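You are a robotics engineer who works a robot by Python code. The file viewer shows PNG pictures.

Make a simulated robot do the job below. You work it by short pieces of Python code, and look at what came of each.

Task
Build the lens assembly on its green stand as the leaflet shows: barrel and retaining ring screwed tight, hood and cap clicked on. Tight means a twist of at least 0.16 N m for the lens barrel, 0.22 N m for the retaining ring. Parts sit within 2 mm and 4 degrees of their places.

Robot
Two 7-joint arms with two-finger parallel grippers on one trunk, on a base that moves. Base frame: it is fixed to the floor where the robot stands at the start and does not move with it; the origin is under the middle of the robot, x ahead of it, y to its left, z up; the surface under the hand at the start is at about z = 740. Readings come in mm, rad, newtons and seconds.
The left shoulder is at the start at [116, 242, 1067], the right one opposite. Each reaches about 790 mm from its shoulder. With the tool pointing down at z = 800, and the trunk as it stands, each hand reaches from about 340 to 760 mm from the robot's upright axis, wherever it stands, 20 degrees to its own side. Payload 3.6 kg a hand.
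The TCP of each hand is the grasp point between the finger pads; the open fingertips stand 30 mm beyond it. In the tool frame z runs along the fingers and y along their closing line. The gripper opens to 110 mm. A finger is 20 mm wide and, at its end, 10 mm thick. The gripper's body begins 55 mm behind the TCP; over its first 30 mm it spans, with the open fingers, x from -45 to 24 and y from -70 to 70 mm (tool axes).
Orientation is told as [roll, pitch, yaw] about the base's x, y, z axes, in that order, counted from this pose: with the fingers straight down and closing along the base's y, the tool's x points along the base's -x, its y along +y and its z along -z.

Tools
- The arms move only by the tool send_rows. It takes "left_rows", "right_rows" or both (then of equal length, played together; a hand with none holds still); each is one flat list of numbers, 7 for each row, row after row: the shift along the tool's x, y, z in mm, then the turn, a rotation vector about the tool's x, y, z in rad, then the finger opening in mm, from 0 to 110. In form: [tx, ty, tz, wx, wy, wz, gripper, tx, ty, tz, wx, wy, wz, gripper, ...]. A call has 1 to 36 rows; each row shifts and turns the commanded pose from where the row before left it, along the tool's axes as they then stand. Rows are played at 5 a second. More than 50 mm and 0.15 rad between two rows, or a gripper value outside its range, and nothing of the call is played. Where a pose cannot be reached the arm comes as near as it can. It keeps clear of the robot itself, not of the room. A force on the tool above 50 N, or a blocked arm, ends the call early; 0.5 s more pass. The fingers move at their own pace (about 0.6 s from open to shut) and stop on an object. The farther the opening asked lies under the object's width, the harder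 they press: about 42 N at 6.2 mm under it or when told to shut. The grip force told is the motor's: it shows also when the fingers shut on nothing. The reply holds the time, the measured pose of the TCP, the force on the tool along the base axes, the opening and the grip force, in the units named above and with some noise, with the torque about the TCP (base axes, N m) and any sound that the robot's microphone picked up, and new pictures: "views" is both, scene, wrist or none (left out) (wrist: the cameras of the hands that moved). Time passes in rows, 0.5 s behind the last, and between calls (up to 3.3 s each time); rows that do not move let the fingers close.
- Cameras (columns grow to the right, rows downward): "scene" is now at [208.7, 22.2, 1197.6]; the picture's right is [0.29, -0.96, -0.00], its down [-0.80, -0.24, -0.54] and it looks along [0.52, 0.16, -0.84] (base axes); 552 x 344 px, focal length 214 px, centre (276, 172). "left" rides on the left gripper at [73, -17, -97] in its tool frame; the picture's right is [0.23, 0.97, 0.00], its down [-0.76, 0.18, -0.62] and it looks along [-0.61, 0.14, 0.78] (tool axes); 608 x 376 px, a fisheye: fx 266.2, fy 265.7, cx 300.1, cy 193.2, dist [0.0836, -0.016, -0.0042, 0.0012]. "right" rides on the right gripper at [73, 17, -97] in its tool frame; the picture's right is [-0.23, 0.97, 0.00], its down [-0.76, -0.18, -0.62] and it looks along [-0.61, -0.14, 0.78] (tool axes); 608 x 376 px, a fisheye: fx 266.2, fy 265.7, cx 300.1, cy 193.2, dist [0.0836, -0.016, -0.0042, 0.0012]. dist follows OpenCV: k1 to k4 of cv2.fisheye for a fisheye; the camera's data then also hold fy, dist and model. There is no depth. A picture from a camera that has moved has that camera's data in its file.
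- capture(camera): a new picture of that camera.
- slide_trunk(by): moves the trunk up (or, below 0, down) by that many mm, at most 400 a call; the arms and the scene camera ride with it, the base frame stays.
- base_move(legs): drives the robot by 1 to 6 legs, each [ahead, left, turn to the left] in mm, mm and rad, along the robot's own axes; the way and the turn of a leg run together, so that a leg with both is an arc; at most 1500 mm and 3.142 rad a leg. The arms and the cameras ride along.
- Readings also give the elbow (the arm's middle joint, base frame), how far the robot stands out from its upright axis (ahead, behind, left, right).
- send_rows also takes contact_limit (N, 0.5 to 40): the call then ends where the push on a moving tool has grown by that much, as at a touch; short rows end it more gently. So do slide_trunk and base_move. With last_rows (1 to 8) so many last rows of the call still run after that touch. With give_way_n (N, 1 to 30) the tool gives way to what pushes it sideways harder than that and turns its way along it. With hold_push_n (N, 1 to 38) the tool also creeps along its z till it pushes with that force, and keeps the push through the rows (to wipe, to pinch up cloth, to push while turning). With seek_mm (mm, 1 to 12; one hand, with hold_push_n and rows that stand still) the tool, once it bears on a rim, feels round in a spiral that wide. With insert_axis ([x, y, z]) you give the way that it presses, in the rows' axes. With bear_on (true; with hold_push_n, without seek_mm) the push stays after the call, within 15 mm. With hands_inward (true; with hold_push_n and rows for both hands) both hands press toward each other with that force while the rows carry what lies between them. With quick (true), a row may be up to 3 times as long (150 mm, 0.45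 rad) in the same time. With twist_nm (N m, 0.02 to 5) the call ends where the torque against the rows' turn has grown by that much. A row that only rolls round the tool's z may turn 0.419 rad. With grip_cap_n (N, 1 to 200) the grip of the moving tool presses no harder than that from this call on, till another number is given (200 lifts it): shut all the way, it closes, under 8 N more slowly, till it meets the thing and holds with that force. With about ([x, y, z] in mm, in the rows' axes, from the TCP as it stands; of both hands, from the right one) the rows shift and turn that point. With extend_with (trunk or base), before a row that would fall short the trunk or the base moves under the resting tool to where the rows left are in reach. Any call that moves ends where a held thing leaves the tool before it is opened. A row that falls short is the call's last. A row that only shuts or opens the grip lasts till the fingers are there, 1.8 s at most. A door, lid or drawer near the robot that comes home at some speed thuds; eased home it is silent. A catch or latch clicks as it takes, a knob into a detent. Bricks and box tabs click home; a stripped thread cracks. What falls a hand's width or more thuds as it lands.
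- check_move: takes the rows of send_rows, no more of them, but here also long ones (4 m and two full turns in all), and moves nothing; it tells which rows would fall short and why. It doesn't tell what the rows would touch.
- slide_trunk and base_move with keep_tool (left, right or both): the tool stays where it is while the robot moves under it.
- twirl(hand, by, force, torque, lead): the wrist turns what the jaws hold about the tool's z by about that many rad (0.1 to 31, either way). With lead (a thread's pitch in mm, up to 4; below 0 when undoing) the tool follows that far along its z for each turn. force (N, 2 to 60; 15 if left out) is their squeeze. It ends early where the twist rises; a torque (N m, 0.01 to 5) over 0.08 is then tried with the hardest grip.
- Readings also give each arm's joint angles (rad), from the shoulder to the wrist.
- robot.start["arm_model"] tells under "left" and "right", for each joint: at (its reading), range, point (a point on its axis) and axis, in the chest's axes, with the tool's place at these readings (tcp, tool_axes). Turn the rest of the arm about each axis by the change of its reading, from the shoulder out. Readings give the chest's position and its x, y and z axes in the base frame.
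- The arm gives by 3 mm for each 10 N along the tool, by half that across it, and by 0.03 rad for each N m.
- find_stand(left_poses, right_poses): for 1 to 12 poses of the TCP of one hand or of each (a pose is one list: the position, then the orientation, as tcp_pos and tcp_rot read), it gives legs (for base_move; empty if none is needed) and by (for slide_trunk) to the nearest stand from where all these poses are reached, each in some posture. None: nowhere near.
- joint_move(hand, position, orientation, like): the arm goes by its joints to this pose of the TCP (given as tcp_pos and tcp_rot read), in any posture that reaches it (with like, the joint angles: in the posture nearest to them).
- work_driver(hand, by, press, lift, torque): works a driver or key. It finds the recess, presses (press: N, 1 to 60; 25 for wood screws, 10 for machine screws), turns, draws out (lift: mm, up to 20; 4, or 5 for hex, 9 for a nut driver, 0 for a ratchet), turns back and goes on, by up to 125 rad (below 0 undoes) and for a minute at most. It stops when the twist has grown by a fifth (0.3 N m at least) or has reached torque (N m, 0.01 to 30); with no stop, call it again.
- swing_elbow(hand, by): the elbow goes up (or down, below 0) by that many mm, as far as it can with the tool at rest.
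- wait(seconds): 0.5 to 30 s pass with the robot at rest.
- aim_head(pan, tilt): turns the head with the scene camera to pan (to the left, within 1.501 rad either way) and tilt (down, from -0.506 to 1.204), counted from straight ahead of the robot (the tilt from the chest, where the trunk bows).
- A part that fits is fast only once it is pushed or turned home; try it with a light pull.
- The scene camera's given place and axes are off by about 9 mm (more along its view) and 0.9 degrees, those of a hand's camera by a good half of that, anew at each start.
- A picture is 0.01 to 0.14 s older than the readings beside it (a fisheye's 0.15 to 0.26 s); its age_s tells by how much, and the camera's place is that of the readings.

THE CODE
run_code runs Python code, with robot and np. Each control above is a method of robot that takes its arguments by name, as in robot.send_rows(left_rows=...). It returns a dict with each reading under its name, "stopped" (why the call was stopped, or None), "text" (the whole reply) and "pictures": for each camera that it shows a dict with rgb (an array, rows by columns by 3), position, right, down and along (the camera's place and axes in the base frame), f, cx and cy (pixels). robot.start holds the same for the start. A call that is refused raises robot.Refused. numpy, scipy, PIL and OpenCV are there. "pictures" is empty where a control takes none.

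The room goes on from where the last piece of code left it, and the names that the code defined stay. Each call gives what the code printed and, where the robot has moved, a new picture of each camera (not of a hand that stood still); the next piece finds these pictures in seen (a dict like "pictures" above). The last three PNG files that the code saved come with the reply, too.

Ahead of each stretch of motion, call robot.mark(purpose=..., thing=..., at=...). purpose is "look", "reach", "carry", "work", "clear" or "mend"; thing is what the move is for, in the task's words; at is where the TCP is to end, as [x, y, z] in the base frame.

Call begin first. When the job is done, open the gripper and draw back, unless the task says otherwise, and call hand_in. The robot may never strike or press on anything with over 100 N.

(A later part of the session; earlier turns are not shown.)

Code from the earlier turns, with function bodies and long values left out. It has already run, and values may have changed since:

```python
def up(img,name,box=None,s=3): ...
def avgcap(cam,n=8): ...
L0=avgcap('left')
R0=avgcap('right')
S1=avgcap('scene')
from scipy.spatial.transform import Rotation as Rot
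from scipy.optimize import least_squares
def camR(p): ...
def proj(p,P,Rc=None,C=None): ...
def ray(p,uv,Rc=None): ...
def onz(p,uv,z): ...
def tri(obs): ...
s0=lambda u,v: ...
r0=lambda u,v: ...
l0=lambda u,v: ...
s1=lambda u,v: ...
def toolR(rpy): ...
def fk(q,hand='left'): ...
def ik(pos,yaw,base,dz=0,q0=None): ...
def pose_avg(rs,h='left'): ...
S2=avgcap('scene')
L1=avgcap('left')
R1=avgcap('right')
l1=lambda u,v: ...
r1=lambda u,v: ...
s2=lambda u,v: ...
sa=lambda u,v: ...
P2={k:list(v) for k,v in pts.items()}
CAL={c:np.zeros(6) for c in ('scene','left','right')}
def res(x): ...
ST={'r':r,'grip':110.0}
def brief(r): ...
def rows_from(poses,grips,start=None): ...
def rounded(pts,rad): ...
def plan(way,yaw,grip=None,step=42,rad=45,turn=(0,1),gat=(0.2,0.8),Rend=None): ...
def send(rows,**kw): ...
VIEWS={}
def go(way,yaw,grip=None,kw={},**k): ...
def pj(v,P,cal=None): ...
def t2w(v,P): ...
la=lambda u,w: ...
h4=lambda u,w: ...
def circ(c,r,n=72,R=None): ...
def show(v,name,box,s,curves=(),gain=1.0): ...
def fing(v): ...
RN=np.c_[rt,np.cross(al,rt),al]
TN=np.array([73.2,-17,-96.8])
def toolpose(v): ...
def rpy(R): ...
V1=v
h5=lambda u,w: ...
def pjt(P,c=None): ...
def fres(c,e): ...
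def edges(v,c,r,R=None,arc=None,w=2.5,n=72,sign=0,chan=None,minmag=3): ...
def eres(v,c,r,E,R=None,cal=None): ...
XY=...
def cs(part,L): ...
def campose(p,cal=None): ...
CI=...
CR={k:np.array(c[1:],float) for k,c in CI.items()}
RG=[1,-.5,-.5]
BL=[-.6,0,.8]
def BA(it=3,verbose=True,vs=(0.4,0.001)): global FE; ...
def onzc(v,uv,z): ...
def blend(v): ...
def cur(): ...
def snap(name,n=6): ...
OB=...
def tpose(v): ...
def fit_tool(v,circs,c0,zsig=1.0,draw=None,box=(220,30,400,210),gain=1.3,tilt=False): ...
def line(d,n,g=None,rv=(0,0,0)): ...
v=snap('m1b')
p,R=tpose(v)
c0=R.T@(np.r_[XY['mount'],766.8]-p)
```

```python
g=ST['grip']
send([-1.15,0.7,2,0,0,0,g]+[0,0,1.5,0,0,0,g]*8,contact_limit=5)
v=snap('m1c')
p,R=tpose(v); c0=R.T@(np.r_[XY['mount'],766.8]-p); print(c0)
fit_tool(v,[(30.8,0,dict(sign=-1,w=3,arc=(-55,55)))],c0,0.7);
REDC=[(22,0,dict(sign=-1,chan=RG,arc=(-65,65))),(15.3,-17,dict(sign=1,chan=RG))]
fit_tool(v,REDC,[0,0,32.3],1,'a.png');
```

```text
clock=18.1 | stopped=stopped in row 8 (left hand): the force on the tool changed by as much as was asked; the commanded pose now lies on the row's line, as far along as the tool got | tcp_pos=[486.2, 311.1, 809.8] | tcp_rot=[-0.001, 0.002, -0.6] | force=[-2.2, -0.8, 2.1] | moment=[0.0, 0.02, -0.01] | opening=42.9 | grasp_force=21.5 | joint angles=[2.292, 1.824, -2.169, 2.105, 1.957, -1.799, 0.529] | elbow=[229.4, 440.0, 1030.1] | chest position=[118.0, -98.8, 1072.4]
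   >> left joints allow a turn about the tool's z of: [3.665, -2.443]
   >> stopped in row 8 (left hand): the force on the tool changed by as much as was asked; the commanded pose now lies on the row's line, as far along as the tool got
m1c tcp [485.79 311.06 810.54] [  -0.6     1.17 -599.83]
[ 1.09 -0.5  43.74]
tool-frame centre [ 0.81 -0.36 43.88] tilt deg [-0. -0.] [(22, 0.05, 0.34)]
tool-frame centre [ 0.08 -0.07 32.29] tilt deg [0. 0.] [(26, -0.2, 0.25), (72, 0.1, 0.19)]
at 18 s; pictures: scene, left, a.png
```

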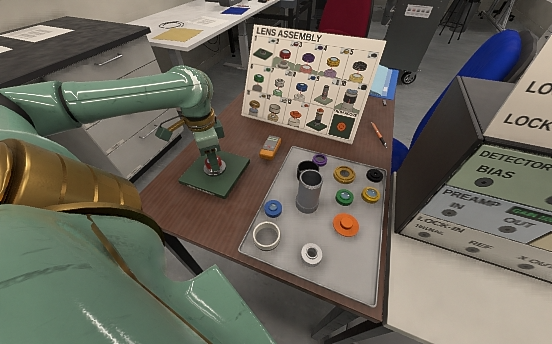

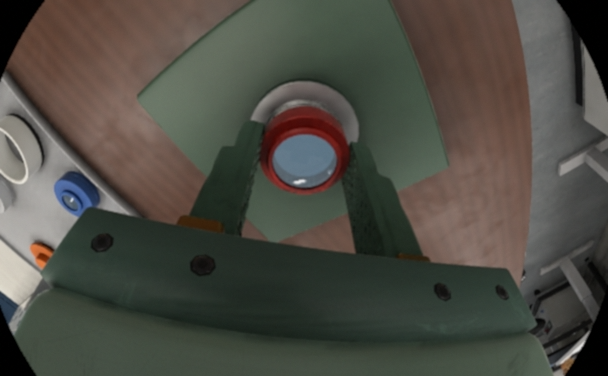

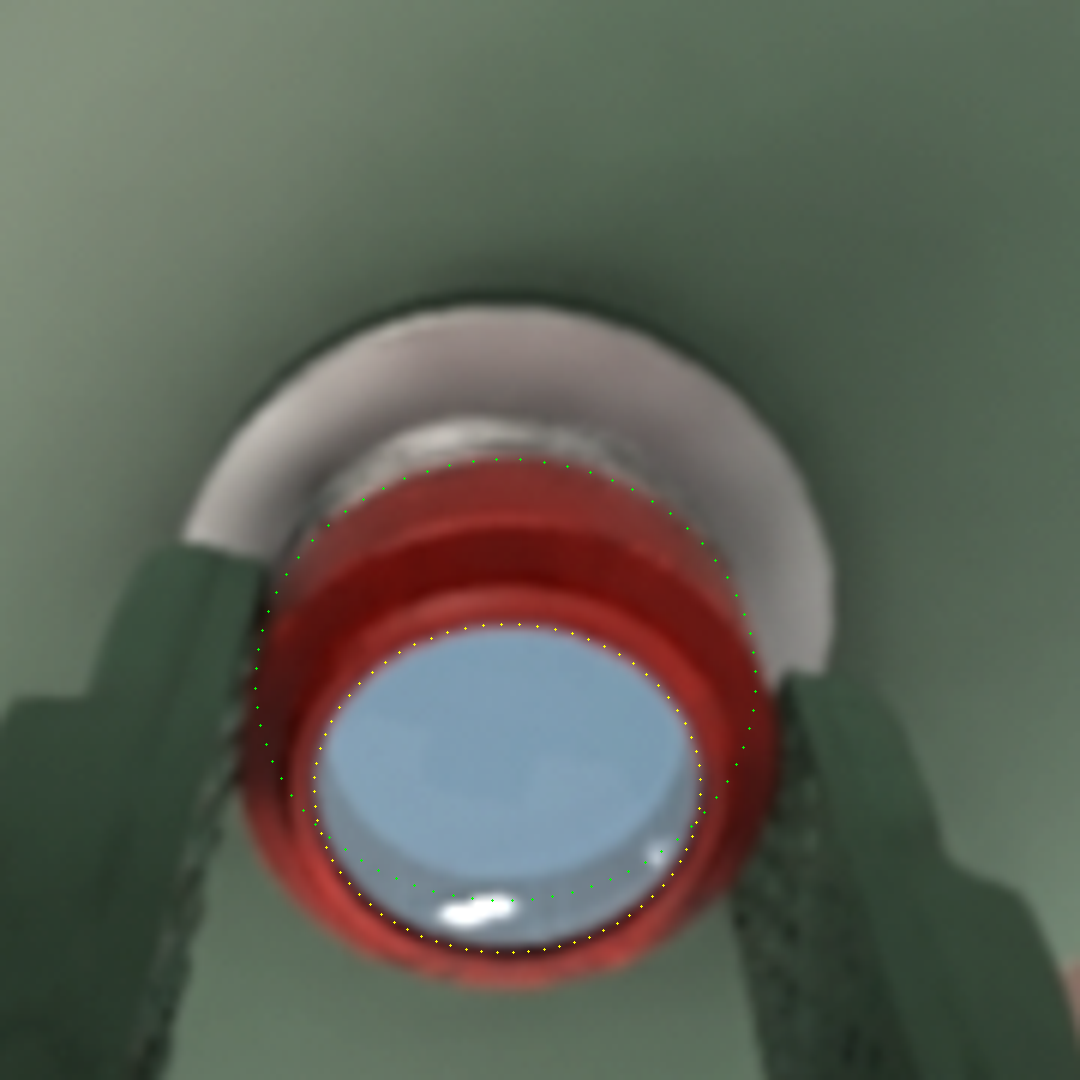

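```python
def tric(obs):
    A=np.zeros((3,3));b=np.zeros(3)
    for p,uv in obs:
        R,C=campose(p); d=ray(p,uv,R)[0];M=np.eye(3)-np.outer(d,d);A+=M;b+=M@C
    X=np.linalg.solve(A,b); return X,[np.round(pj(p,X)[0]-uv,1) for p,uv in obs]
for k in ('purple','yellow','black','green','gold','sleeve'):
    X,e=tric(P2[k]); XY[k]=X[:2]; print(k,X)
TR=[tric(o) for o in ([(L1,l1(855,550)),(L0,l0(722,648)),(R1,r1(1078,880)),(S2,s2(730,128))],[(L1,l1(255,655)),(R0,r0(322,975)),(S2,s2(1298,268))],[(V1,h4(287,285)),(R1,r1(42,262)),(S2,s2(1236,1092))],[(R0,r0(808,53)),(S2,s2(408,757)),(VIEWS['m1'],(59,48))])]
for t in TR: print(t)
TC=np.array([t[0] for t in TR])
print('box fb',tric([(L1,l1(50,292)),(L0,l0(95,303)),(S1,s1(280,915)),(R0,r0(135,712))]))
print('box bb',tric([(L0,l0(208,650)),(S1,s1(212,680)),(L1,(382/2,342/2))]))
print('box ft',tric([(L1,(52/2,320/2)),(S1,s1(597,537))]))
for k in ('purple','yellow','black','blue','hood'):
    d=[]
    for i in range(4):
        a,b=TC[i,:2],TC[(i+1)%4,:2]; t=(b-a)/np.linalg.norm(b-a); q=XY[k]-a; d.append(abs(t[0]*q[1]-t[1]*q[0]))
    print(k,np.array(d))
up(S2['rgb'],'a.png',(360,40,552,260),6); up(L1['rgb'],'b.png',(0,40,230,260),5)
```

```text
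purple [680.65  71.44 757.25]
yellow [628.89 -94.7  760.81]
black [702.98 -86.3  759.29]
green [586.25 -38.97 760.05]
gold [662.06 -11.94 755.91]
sleeve [606.28  76.62 780.65]
(array([693.36, 172.47, 750.78]), [array([ 0.1, -0. ]), array([ 0.3, -0.1]), array([ 0.1, -0.9]), array([ 0.7, -0.4])])
(array([ 739.98, -109.72,  753.03]), [array([ 0.3, -0.3]), array([-0. ,  0.5]), array([0.1, 0.2])])
(array([ 380.43, -171.08,  750.87]), [array([-1.4,  0.2]), array([0.3, 1.2]), array([-0.9,  0.4])])
(array([332.98, 111.58, 747.2 ]), [array([-0.7,  0.6]), array([-0.3, -0.3]), array([-0.5, -0.8])])
box fb (array([ 560.48, -173.83,  740.33]), [array([-0.2,  0.6]), array([-0.2, -0.2]), array([-0.3, -0.1]), array([-0. , -0.5])])
box bb (array([ 765.11, -144.36,  738.76]), [array([-0.7,  0.7]), array([0.8, 0.2]), array([ 1.6, -0.8])])
box ft (array([ 561.8 , -179.11, 1020.29]), [array([-0.9,  0.9]), array([-0.8,  0.6])])
purple [ 29.01 188.56 336.23  97.5 ]
yellow [107.16  33.49 257.68 252.7 ]
black [ 32.69  29.31 332.13 256.75]
blue [240.1  254.47 125.3   31.93]
hood [314.1  239.7   51.26  46.83]
at 18 s; pictures: a.png, b.png
```

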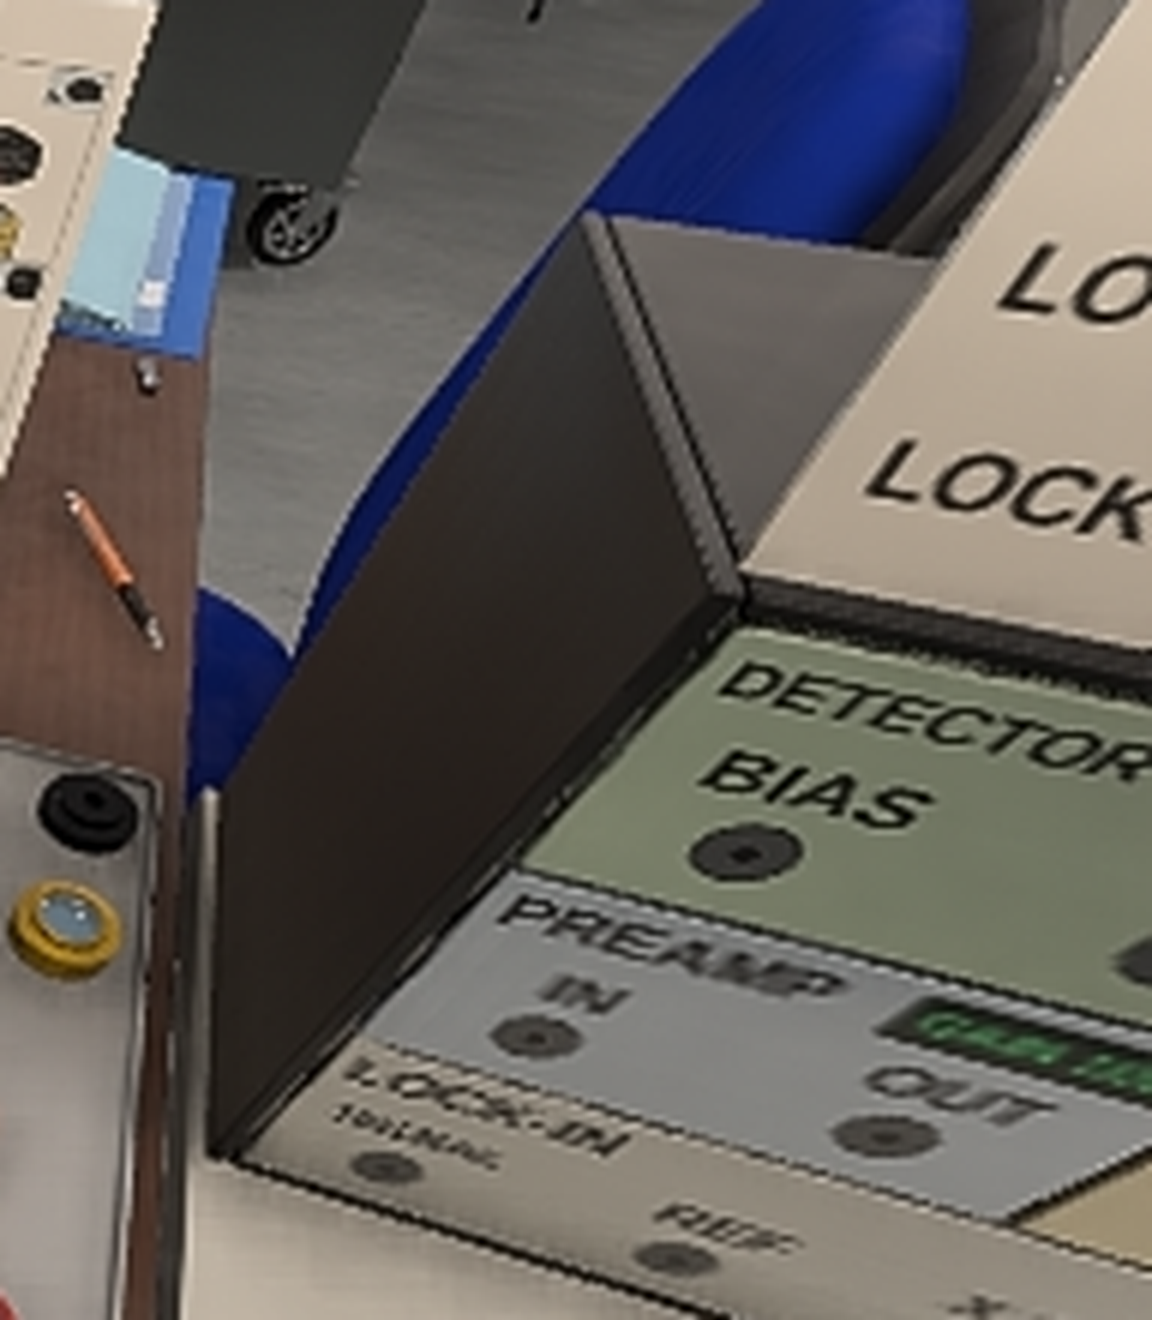

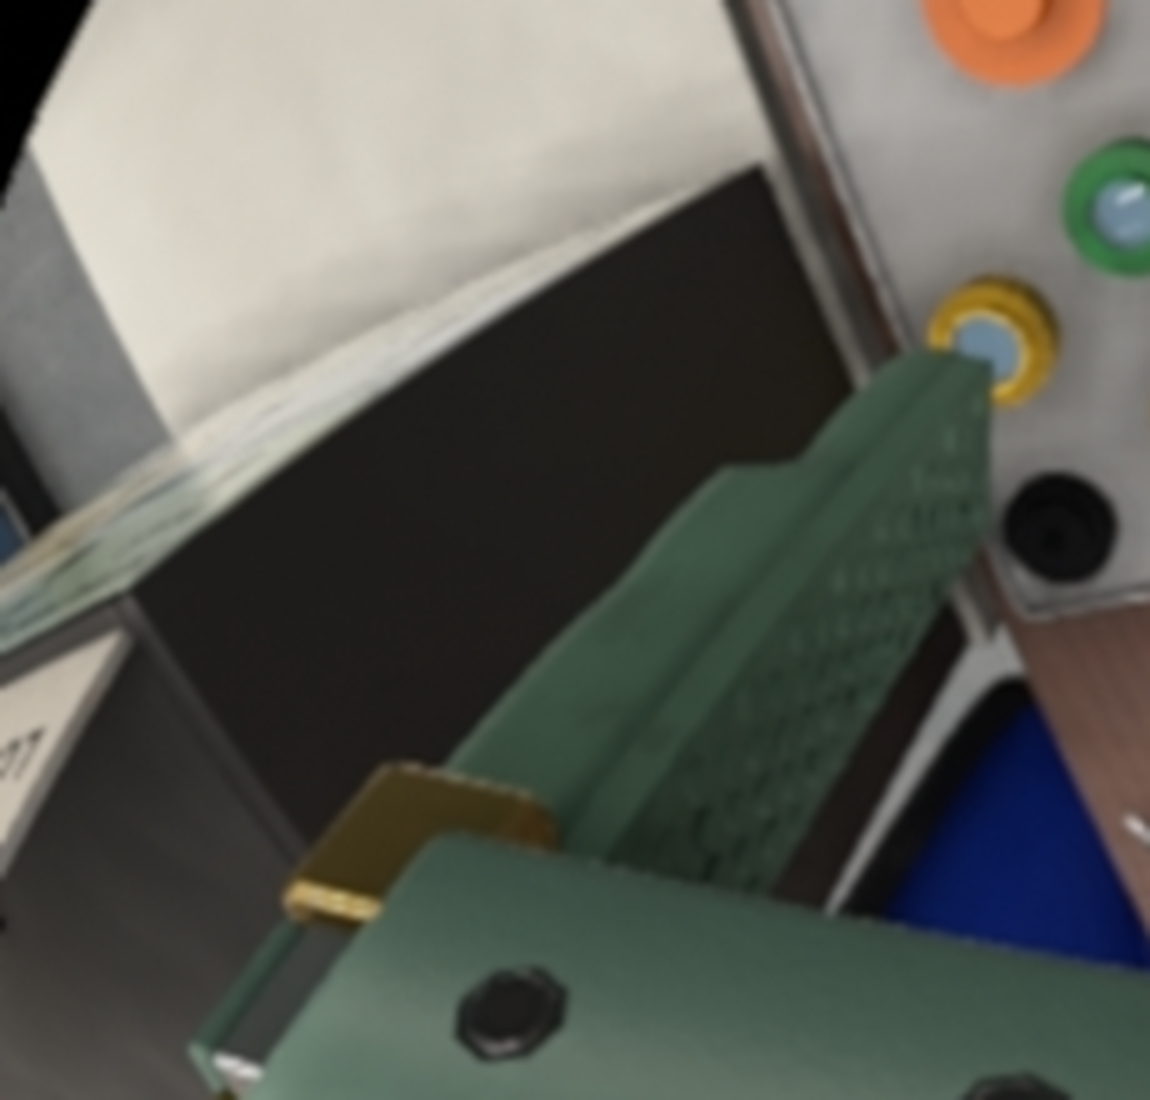

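```python
robot.mark(purpose='clear',thing='red lens',at=[485,311,810])
send([0,0,0,0,0,0,58])
robot.mark(purpose='reach',thing='purple spacer',at=[680.6,71.4,840])
p,R=cur()
go([[p[0],p[1],870],[680.6,71.4,870],[680.6,71.4,840]],0.05,rad=[35,40])
v=snap('pur_h')
show(v,'a.png',(200,0,420,200),6,cs('purple',[(22,743.7),(22,753),(14,757.3)])+cs('sleeve',[(30,780.6)]))
```

```text
clock=18.7 | stopped=None | tcp_pos=[486.7, 311.0, 809.4] | tcp_rot=[-0.001, 0.004, -0.6] | force=[0.5, 0.3, 0.4] | moment=[-0.01, 0.02, -0.02] | opening=58.1 | grasp_force=0.1 | joint angles=[2.292, 1.822, -2.169, 2.105, 1.957, -1.798, 0.529] | elbow=[229.4, 440.0, 1030.1] | chest position=[118.3, -98.7, 1072.4]
   >> left_mean force: [-1.06, 0.11, 0.85]
   >> right_mean force: [0.35, 0.1, 0.1]
   >> left joints allow a turn about the tool's z of: [3.665, -2.443]
clock=21.5 | stopped=None | tcp_pos=[680.8, 72.3, 841.9] | tcp_rot=[-0.004, -0.003, 0.05] | force=[0.4, 0.2, -0.5] | moment=[-0.02, 0.04, -0.01] | opening=58.1 | grasp_force=0.0 | joint angles=[2.046, 0.77, -2.011, 1.445, 2.208, -1.538, 1.365] | elbow=[474.1, 265.6, 1100.9] | chest position=[118.2, -98.7, 1072.8]
   >> left joints allow a turn about the tool's z of: [4.538, -1.92]
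pur_h tcp [680.26  72.34 842.21] [-3.31 -4.6  51.14]
at 21 s; pictures: scene, left, a.png
```

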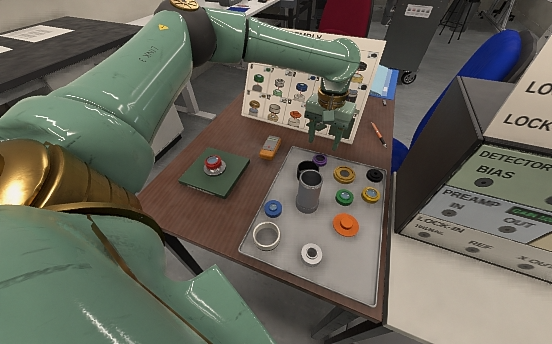

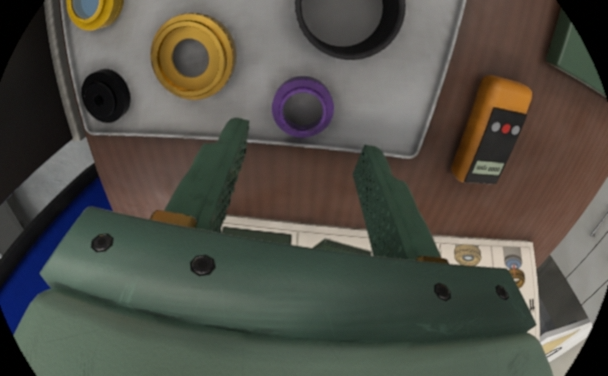

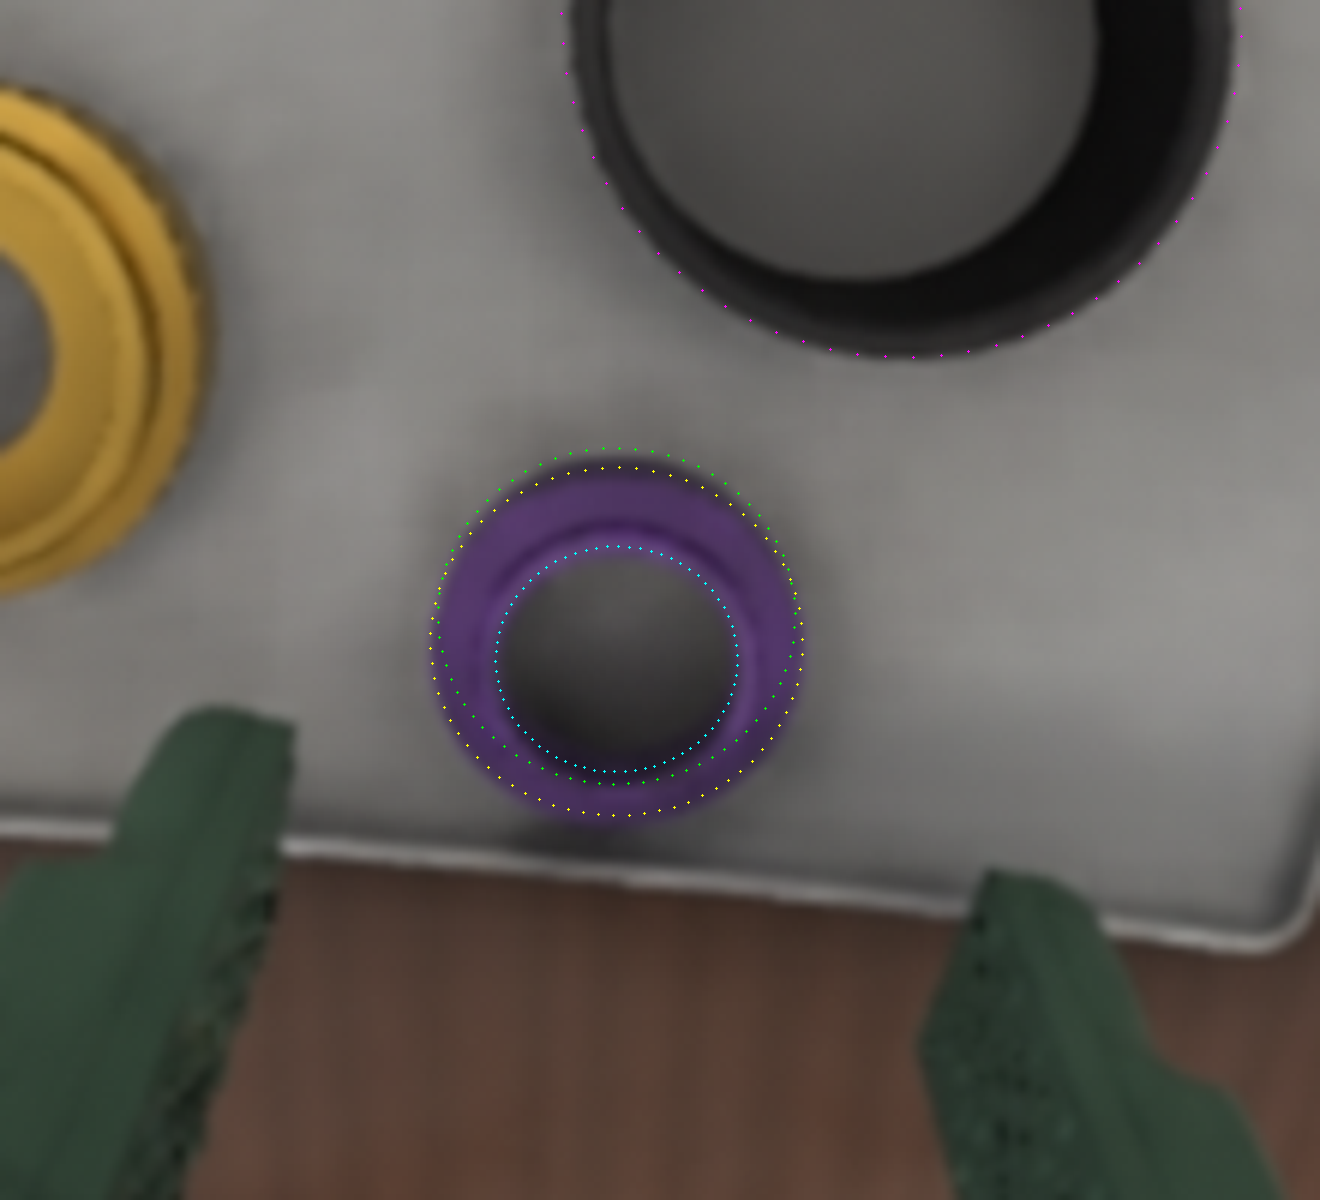

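```python
PU=[.4,-1,.6]; YE=[.5,.4,-.9]
def addc(n,part,r,z): CI[n]=[part,r,z]; CR[n]=np.array([r,z],float)
addc('purple_o','purple',22,753); addc('purple_i','purple',14,757.5); addc('purple_b','purple',22,743.7); addc('sleeve_o','sleeve',29.5,780.6); addc('gold_o','gold',30,755); addc('black_o','black',22,754); addc('black_b','black',22,743.7)
OB+=[('pur_h','purple_o',dict(sign=-1,chan=PU)),('pur_h','purple_i',dict(sign=1,chan=PU)),('pur_h','purple_b',dict(sign=1,arc=(-60,60))),('L1','purple_o',dict(sign=-1,chan=PU)),('red_h','purple_b',dict(sign=1,arc=(-60,30))),('R1','purple_b',dict(sign=1,arc=(-60,60))),('R1','purple_o',dict(sign=-1,chan=PU,arc=[(80,130),(230,280)])),
('pur_h','sleeve_o',dict(sign=1)),('L1','sleeve_o',dict(sign=1,arc=(80,280))),('S0','sleeve_o',dict(sign=1,arc=(200,270))),
('pur_h','gold_o',dict(sign=-1,chan=YE,arc=(80,280))),('L1','gold_o',dict(sign=-1,chan=YE,arc=(80,280))),('L0','gold_o',dict(sign=-1,chan=YE,arc=(80,130))),('S2','gold_o',dict(sign=-1,chan=YE,arc=[(80,130),(230,280)]))]
OB+=[(k,'black_b',dict(sign=1,arc=(-70,70))) for k in ('pur_h','L1','R1','S2')]+[(k,'black_o',dict(sign=1,arc=(90,270))) for k in ('pur_h','L1')]
P2['button'].append((v,(506.3,128.6)))
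BA(verbose=False,vs=(0.6,0.001)); p,R=tpose(v); print(p)
show(v,'a.png',(40,0,260,160),7,cs('black',[(22,743.7),CR['black_o']])+cs('gold',[CR['gold_o']]),1.6)
```

```text
left [-1.3   3.33  8.55] [-1.17 -5.65  3.16] [0.22 0.42 0.79]
FE [ 1.11 -0.44 -0.02]
barrel [522.73  37.04] [0.51 0.32] {'barrel_b': [28.6, 743.5], 'barrel_i': [21.9, 847.4]}
black [704.74 -86.29] [0.77 0.61] {'black_b': [21.8, 745.2], 'black_o': [21.2, 754.2]}
blue [461.88 101.07] [0.49 0.37] {'blue_b': [21.9, 743.8], 'blue_o': [21.8, 757.0]}
gold [662.5  -11.94] [0.78 0.63] {'gold_o': [29.5, 755.0]}
green [586.41 -38.54] [1.38 1.54] {'green_o': [22.0, 757.0]}
hood [391.32  74.04] [0.49 0.4 ] {'hood_i': [26.3, 766.8], 'hood_o': [30.0, 767.3]}
mount [484.58 311.44] [0.59 0.44] {'mount_f': [30.8, 766.9], 'mount_i': [14.4, 781.8]}
orange [513.85 -68.44] [0.59 0.36] {'orange_o': [29.9, 751.8]}
purple [680.66  71.32] [0.72 0.44] {'purple_b': [21.9, 744.6], 'purple_i': [14.0, 758.8], 'purple_o': [22.1, 753.9]}
red [ 436.97 -108.46] [1.31 0.59] {'red_i': [15.3, 759.4], 'red_o': [22.2, 754.7]}
red2 [422.73 -81.41] [0.6  0.36] {'red2_i': [15.3, 760.8], 'red2_o': [22.1, 756.3]}
sleeve [606.55  76.9 ] [0.62 0.44] {'sleeve_o': [29.7, 778.3]}
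white [405.5  -29.79] [0.48 0.35] {'white_i': [10.3, 767.9], 'white_o': [21.8, 763.2]}
[679.84  72.03 841.95]
at 21 s; pictures: a.png
```

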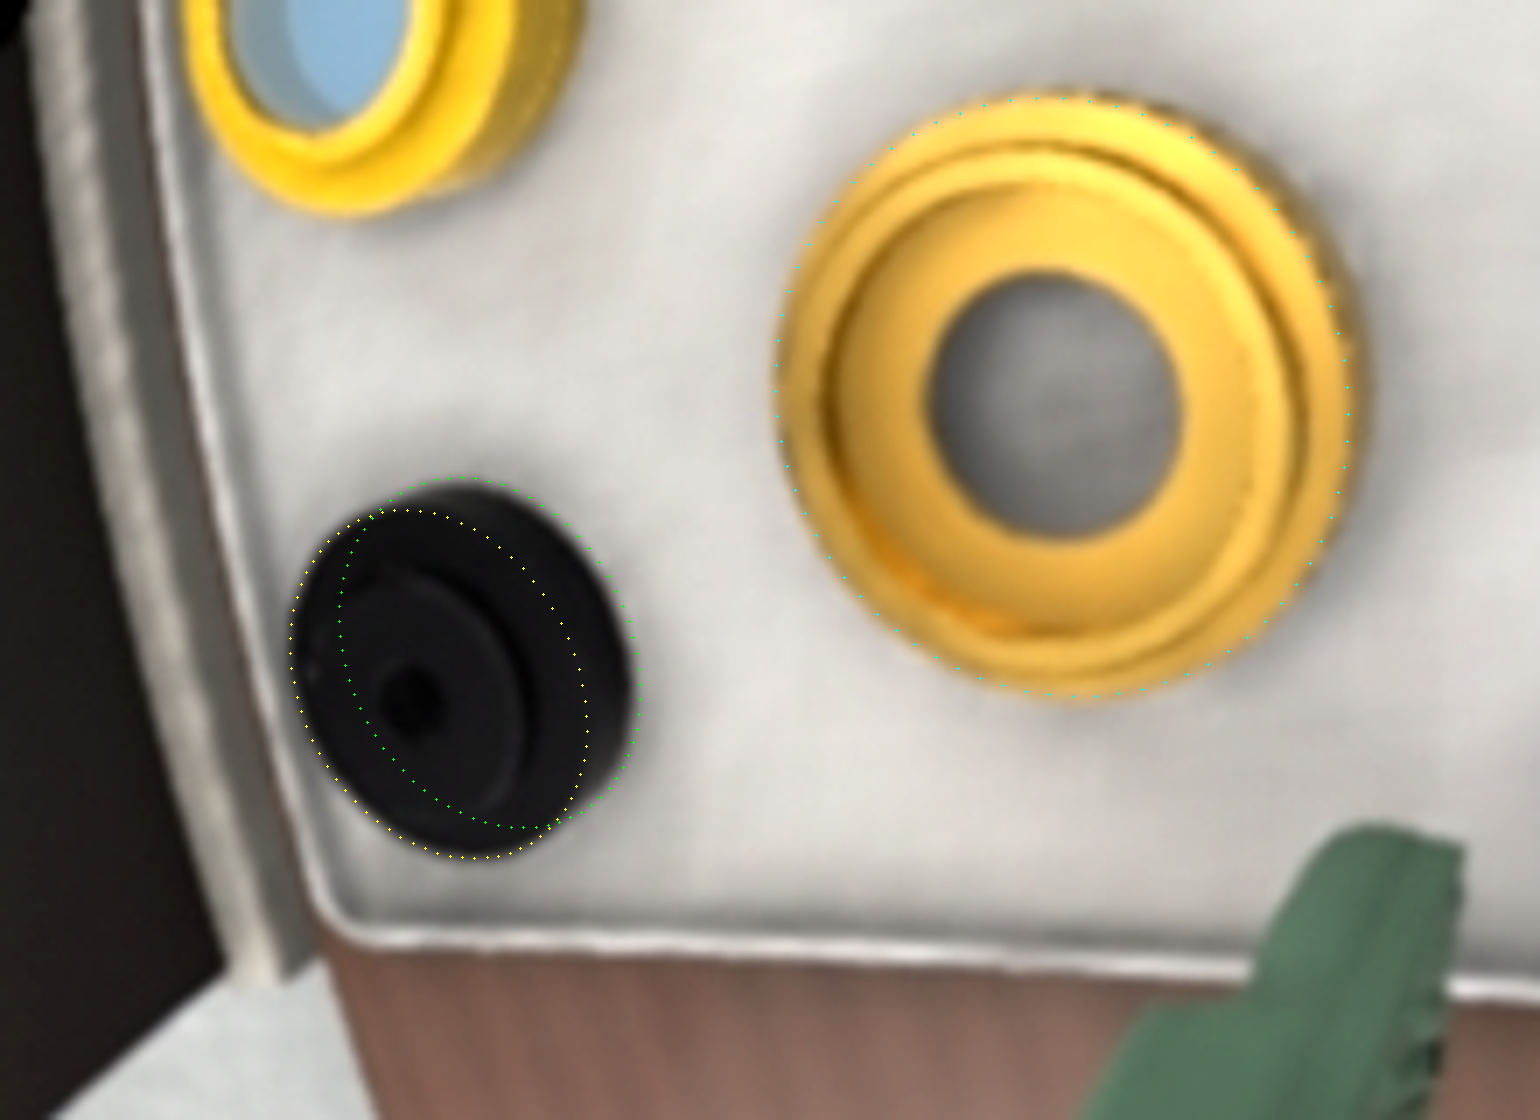

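```python
def down_to(P,yaw,start,n=6,g=None,Rend=None,**kw):
    p,R=start; Q=toolR([0,0,yaw]) if Rend is None else Rend
    t=np.arange(n)+.5; w=np.minimum(1,np.minimum(t/1.5,(n-t)/3.0)); u=np.cumsum(w)/w.sum(); rv=Rot.from_matrix(R.T@Q).as_rotvec()
    poses=[(p+(np.array(P)-p)*a,R@Rot.from_rotvec(rv*a).as_matrix()) for a in u]
    return send(rows_from(poses,[ST['grip'] if g is None else g]*n,start),**kw)
def mix(a,P,yaw,f=.5):
    p,R=a; Q=toolR([0,0,yaw]); return p+(np.array(P)-p)*f,R@Rot.from_rotvec(Rot.from_matrix(R.T@Q).as_rotvec()*f).as_matrix()
robot.mark(purpose='reach',thing='purple spacer',at=[680.7,71.3,775.5])
down_to([680.7,71.3,775.5],0.05,mix(tpose(v),[680.6,71.4,840],0.05,.3))
v=snap('pur_g')
PURC=[(22,0,dict(sign=1,arc=(-60,60),w=4)),(14,-14.3,dict(sign=1,chan=PU,w=4))]
h,cv=fit_tool(v,PURC,[0,0,31.3],1,'a.png')
```

```text
clock=23.1 | stopped=None | tcp_pos=[680.2, 70.6, 773.8] | tcp_rot=[-0.002, 0.001, 0.052] | force=[0.0, -0.3, -0.1] | moment=[0.03, 0.01, 0.01] | opening=58.1 | grasp_force=0.0 | joint angles=[1.894, 0.737, -2.002, 1.381, 2.093, -1.405, 1.309] | elbow=[483.5, 254.0, 1069.2] | chest position=[118.2, -98.7, 1072.8]
   >> left joints allow a turn about the tool's z of: [4.363, -1.92]
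pur_g tcp [680.81  70.77 774.72] [-2.1  -0.03 52.46]
tool-frame centre [ 0.47  0.27 29.7 ] tilt deg [-0. -0.] [(24, -0.1, 0.28), (55, -0.0, 0.32)]
at 23 s; pictures: scene, left, a.png
```

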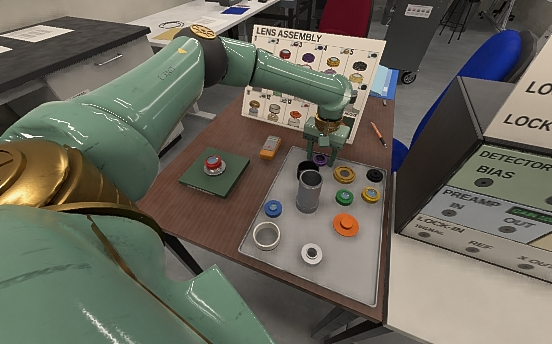

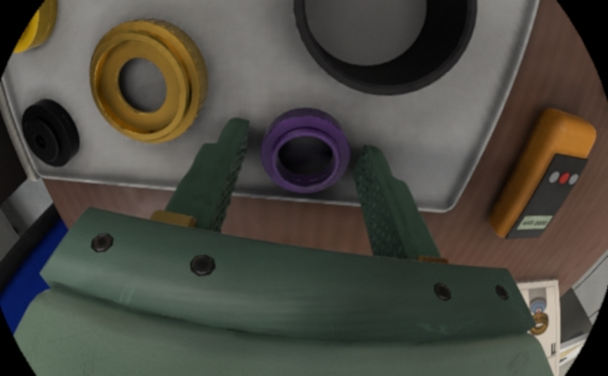

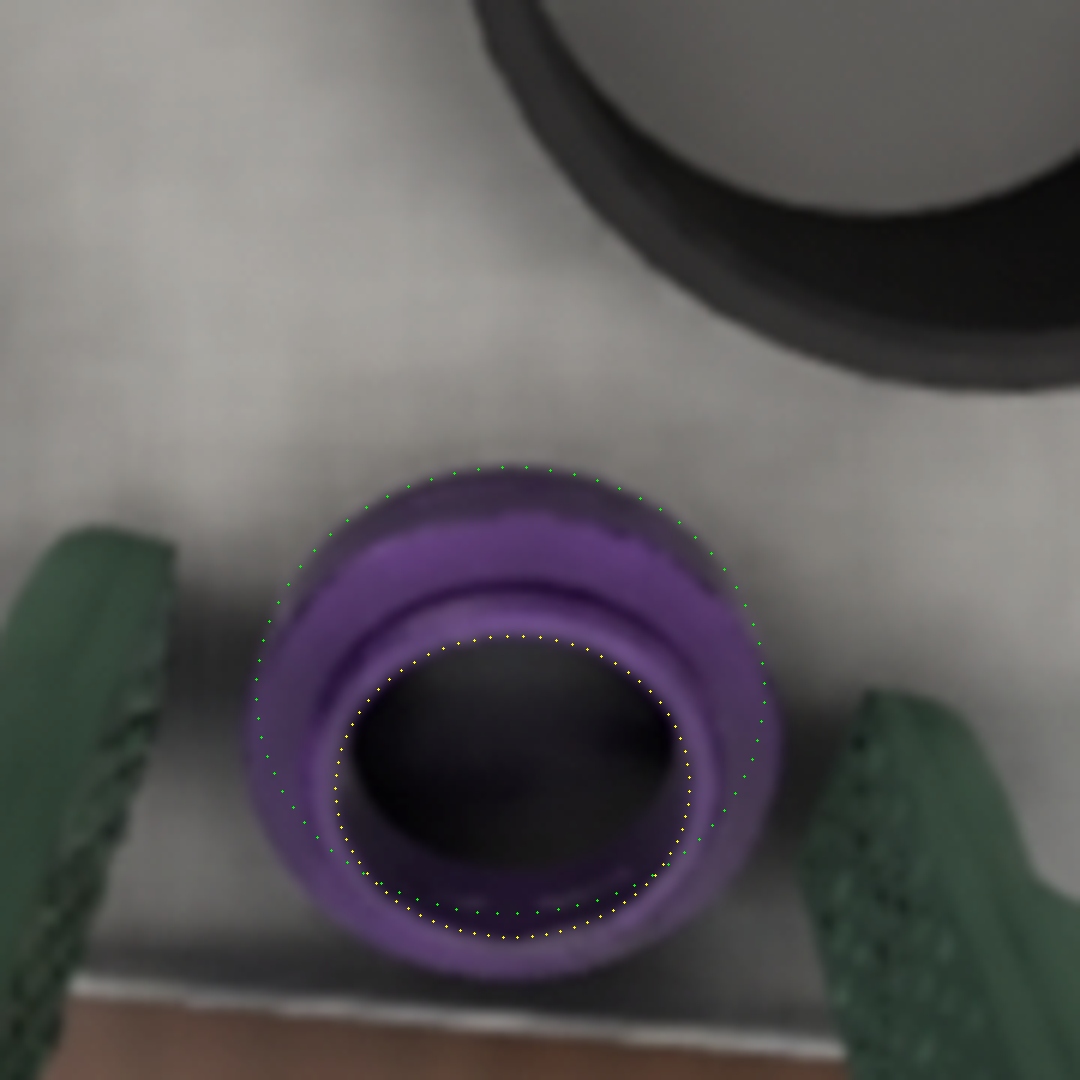

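```python
r=send([0,0,-0.8,0,0,0,58, 0,0,0,0,0,0,30])
assert 40<r['left_opening']<45
v=snap('pur_c'); fit_tool(v,PURC,[0,0,30.7],1)
MX=XY['mount'].copy()
robot.mark(purpose='carry',thing='purple spacer',at=[MX[0],MX[1],895])
p,R=cur()
go([[p[0],p[1],905],[*MX,905],[*MX,895]],-0.6,rad=[70,30],turn=(0.1,0.95))
v=snap('m2')
h,cv=fit_tool(v,[(22,0,dict(sign=-1,chan=PU,arc=(-60,60),w=3)),(14,-14.3,dict(sign=1,chan=PU,w=3))],[0,0,30.7],1)
p,R=tpose(v); c0=R.T@(np.r_[MX,766.9]-p); print(c0)
m,cv2_=fit_tool(v,[(30.8,0,dict(sign=-1,w=3,arc=(-110,110)))],c0,0.5)
t,cv3=fit_tool(v,[(22.1,0,dict(sign=-1,chan=RG,w=3,arc=[(-110,-75),(75,110)])),(22,12.3,dict(sign=-1,chan=RG,w=3,arc=(-60,60))),(15.3,-4.5,dict(sign=1,chan=RG,arc=(-90,90)))],c0-[0,0,23.5],3)
show(v,'a.png',(220,30,400,210),6,cv+cv2_+cv3,1.3)
```

```text
clock=24.3 | stopped=None | tcp_pos=[682.1, 70.8, 775.7] | tcp_rot=[-0.001, 0.003, 0.052] | force=[0.0, 0.5, 0.6] | moment=[0.01, -0.01, 0.01] | opening=43.0 | grasp_force=23.7 | joint angles=[1.92, 0.731, -2.035, 1.386, 2.108, -1.391, 1.304] | elbow=[485.4, 253.6, 1072.7] | chest position=[118.7, -98.9, 1072.0]
   >> left joints allow a turn about the tool's z of: [4.363, -1.92]
pur_c tcp [681.31  69.83 776.44] [-1.37  0.78 50.87]
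tool-frame centre [ 0.66 -0.27 29.74] tilt deg [ 0. -0.] [(24, -0.1, 0.18), (56, 0.01, 0.61)]
clock=27.0 | stopped=None | tcp_pos=[483.9, 313.9, 895.2] | tcp_rot=[0.002, -0.004, -0.601] | force=[-0.5, 0.1, -0.2] | moment=[0.04, 0.0, -0.02] | opening=43.0 | grasp_force=23.9 | joint angles=[2.386, 1.836, -1.948, 2.135, 2.311, -2.204, 0.744] | elbow=[227.6, 442.0, 1026.9] | chest position=[118.5, -98.7, 1072.0]
   >> left joints allow a turn about the tool's z of: [4.014, -2.269]
m2 tcp [484.24 313.81 895.27] [   2.16   -4.71 -600.28]
tool-frame centre [ 0.64 -0.2  30.05] tilt deg [-0. -0.] [(19, 0.5, 0.48), (64, -0.35, 0.59)]
[ -1.01  -2.04 128.37]
tool-frame centre [ -0.13  -2.02 128.62] tilt deg [ 0. -0.] [(44, 0.18, 0.18)]
tool-frame centre [ -1.7   -1.42 108.61] tilt deg [-0. -0.] [(14, 0.04, 0.1), (23, 0.4, 1.08), (36, -0.1, 0.17)]
at 27 s; pictures: scene, left, a.png
```

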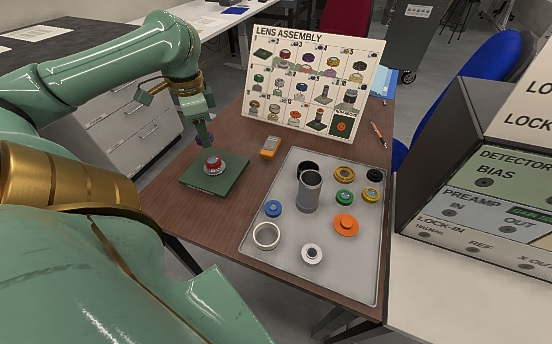

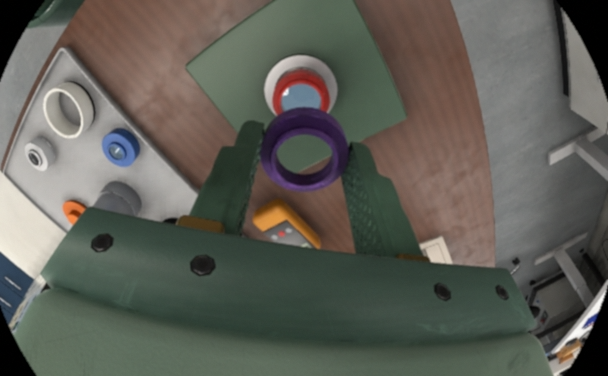

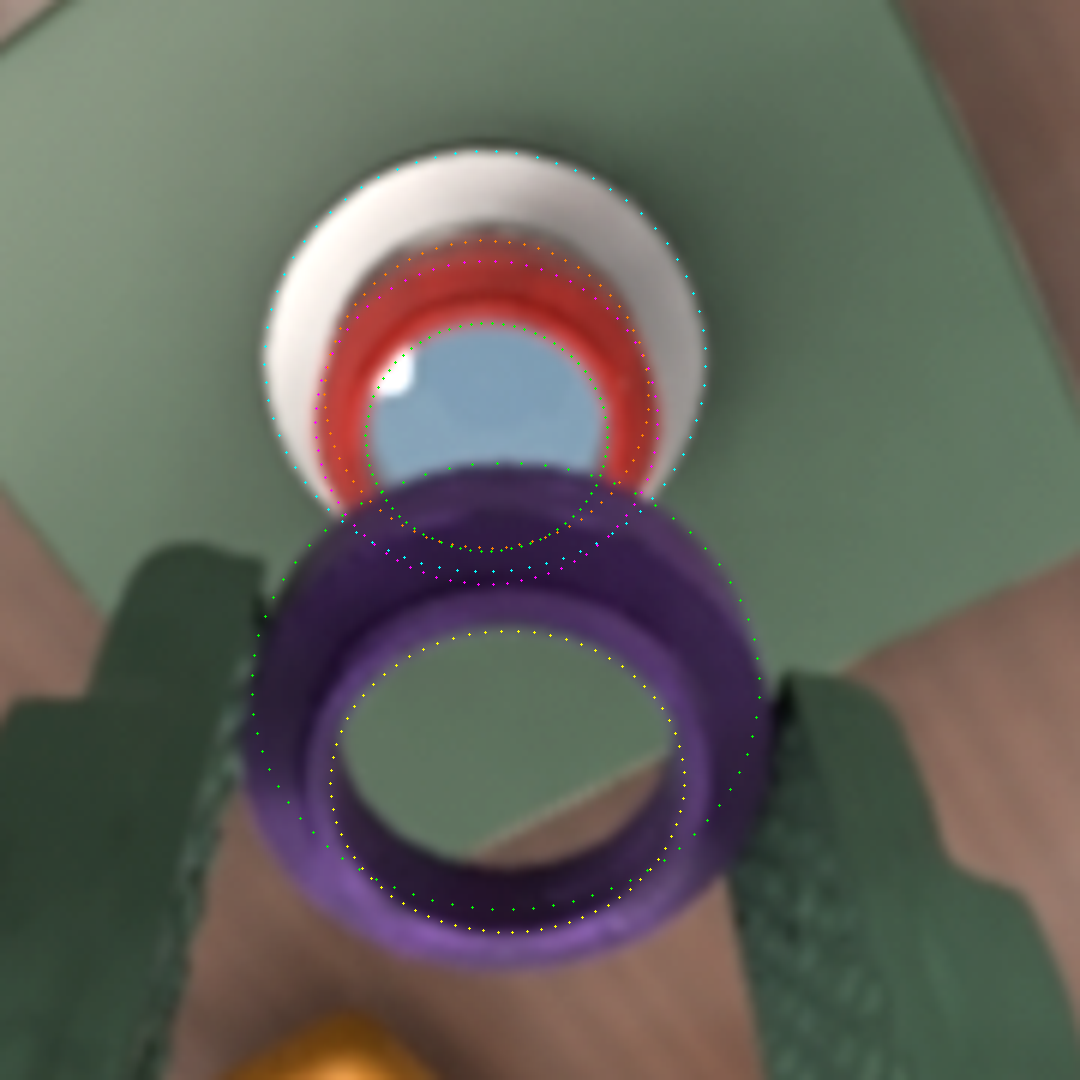

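```python
FL=[(30.8,0,dict(sign=-1,w=3.5,arc=(-60,60)))]
def locate(v,arc=60):
    """tool pose corrected by the stand's flange"""
    p,R=tpose(v); c0=R.T@(np.r_[MX,766.9]-p)
    m,cv=fit_tool(v,[(30.8,0,dict(sign=-1,w=3.5,arc=(-arc,arc)))],c0,0.4)
    p2=np.r_[MX,766.9]-R@m; print('vision tcp',p2); return (p2,R),cv
def target(h,yaw,z): 
    o=toolR([0,0,yaw])@[h[0],h[1],0]; return np.array([MX[0]-o[0],MX[1]-o[1],z])
a,_=locate(v,105); T=target(h,-0.6,794.8+h[2]+4); print(T)
robot.mark(purpose='carry',thing='purple spacer',at=[T[0],T[1],820])
down_to(T,-0.6,mix(a,[*MX,895],-0.6,.5))
v=snap('m2b'); a,cv=locate(v); print('left to go',T-a[0])
```

```text
tool-frame centre [ -0.12  -2.02 128.48] tilt deg [ 0. -0.] [(42, 0.2, 0.18)]
vision tcp [484.97 313.3  895.38]
[485.23 311.24 828.85]
clock=28.5 | stopped=None | tcp_pos=[485.4, 312.7, 827.6] | tcp_rot=[0.002, 0.002, -0.6] | force=[-0.2, 0.0, -0.6] | moment=[0.03, -0.04, 0.04] | opening=43.0 | grasp_force=23.9 | joint angles=[2.344, 1.843, -2.142, 2.119, 2.026, -1.904, 0.572] | elbow=[227.5, 440.7, 1024.7] | chest position=[118.4, -98.7, 1072.1]
   >> left joints allow a turn about the tool's z of: [3.665, -2.443]
m2b tcp [485.18 312.22 828.4 ] [   2.32    0.59 -599.52]
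tool-frame centre [-0.35 -2.14 61.53] tilt deg [-0. -0.] [(24, 0.01, 0.24)]
vision tcp [485.45 313.27 828.44]
left to go [-0.22 -2.02  0.41]
at 28 s; pictures: scene, left
```

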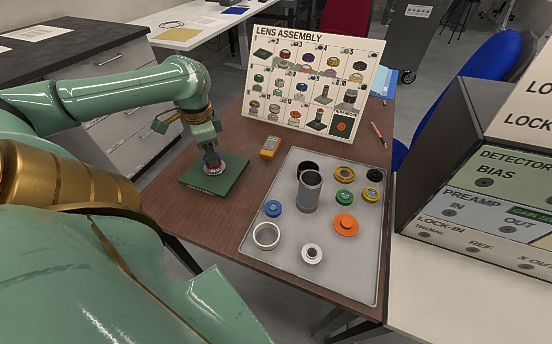

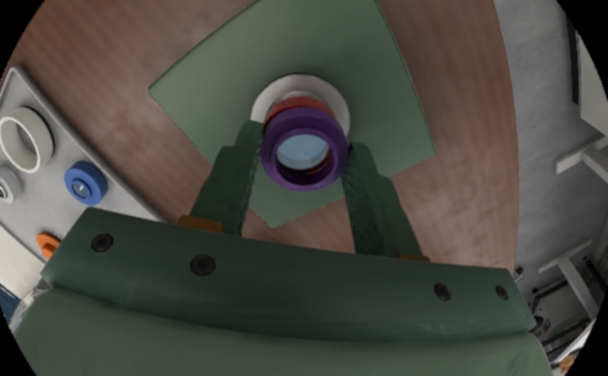

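```python
def seat(a,T,gain=0.8,depth=13,lim=5,stepz=1.5):
    d=a[1].T@np.r_[(T-a[0])[:2],0]*gain; g=ST['grip']; n=int(np.ceil((depth-1)/stepz))
    return send([d[0],d[1],1,0,0,0,g]+[0,0,stepz,0,0,0,g]*n,contact_limit=lim)
seat(a,T)
v=snap('m2c'); a,cv=locate(v); print('off',T-a[0],'bottom z',a[0][2]-h[2])
fit_tool(v,[(14,-14.3,dict(sign=1,chan=PU,w=3)),(22.1,-10,dict(sign=-1,chan=PU,arc=(-70,70)))],h,1,'a.png');
```

```text
clock=30.2 | stopped=stopped in row 6 (left hand): the force on the tool changed by as much as was asked; the commanded pose now lies on the row's line, as far along as the tool got | tcp_pos=[485.3, 310.9, 823.3] | tcp_rot=[0.001, 0.0, -0.599] | force=[0.0, -0.3, 2.1] | moment=[0.03, -0.03, 0.01] | opening=42.9 | grasp_force=23.8 | joint angles=[2.335, 1.84, -2.152, 2.124, 2.005, -1.878, 0.567] | elbow=[225.3, 440.3, 1025.0] | chest position=[118.3, -98.7, 1072.1]
   >> left joints allow a turn about the tool's z of: [3.665, -2.443]
   >> stopped in row 6 (left hand): the force on the tool changed by as much as was asked; the commanded pose now lies on the row's line, as far along as the tool got
m2c tcp [485.39 310.84 823.56] [   2.36   -1.06 -599.45]
tool-frame centre [ 0.93  0.4  56.7 ] tilt deg [-0. -0.] [(24, 0.1, 0.23)]
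vision tcp [485.   310.51 823.6 ]
off [0.23 0.74 5.25] bottom z 793.5488308637141
tool-frame centre [ 1.14 -0.35 29.43] tilt deg [-0. -0.] [(64, -0.2, 0.64), (11, 0.41, 1.07)]
at 30 s; pictures: scene, left, a.png
```

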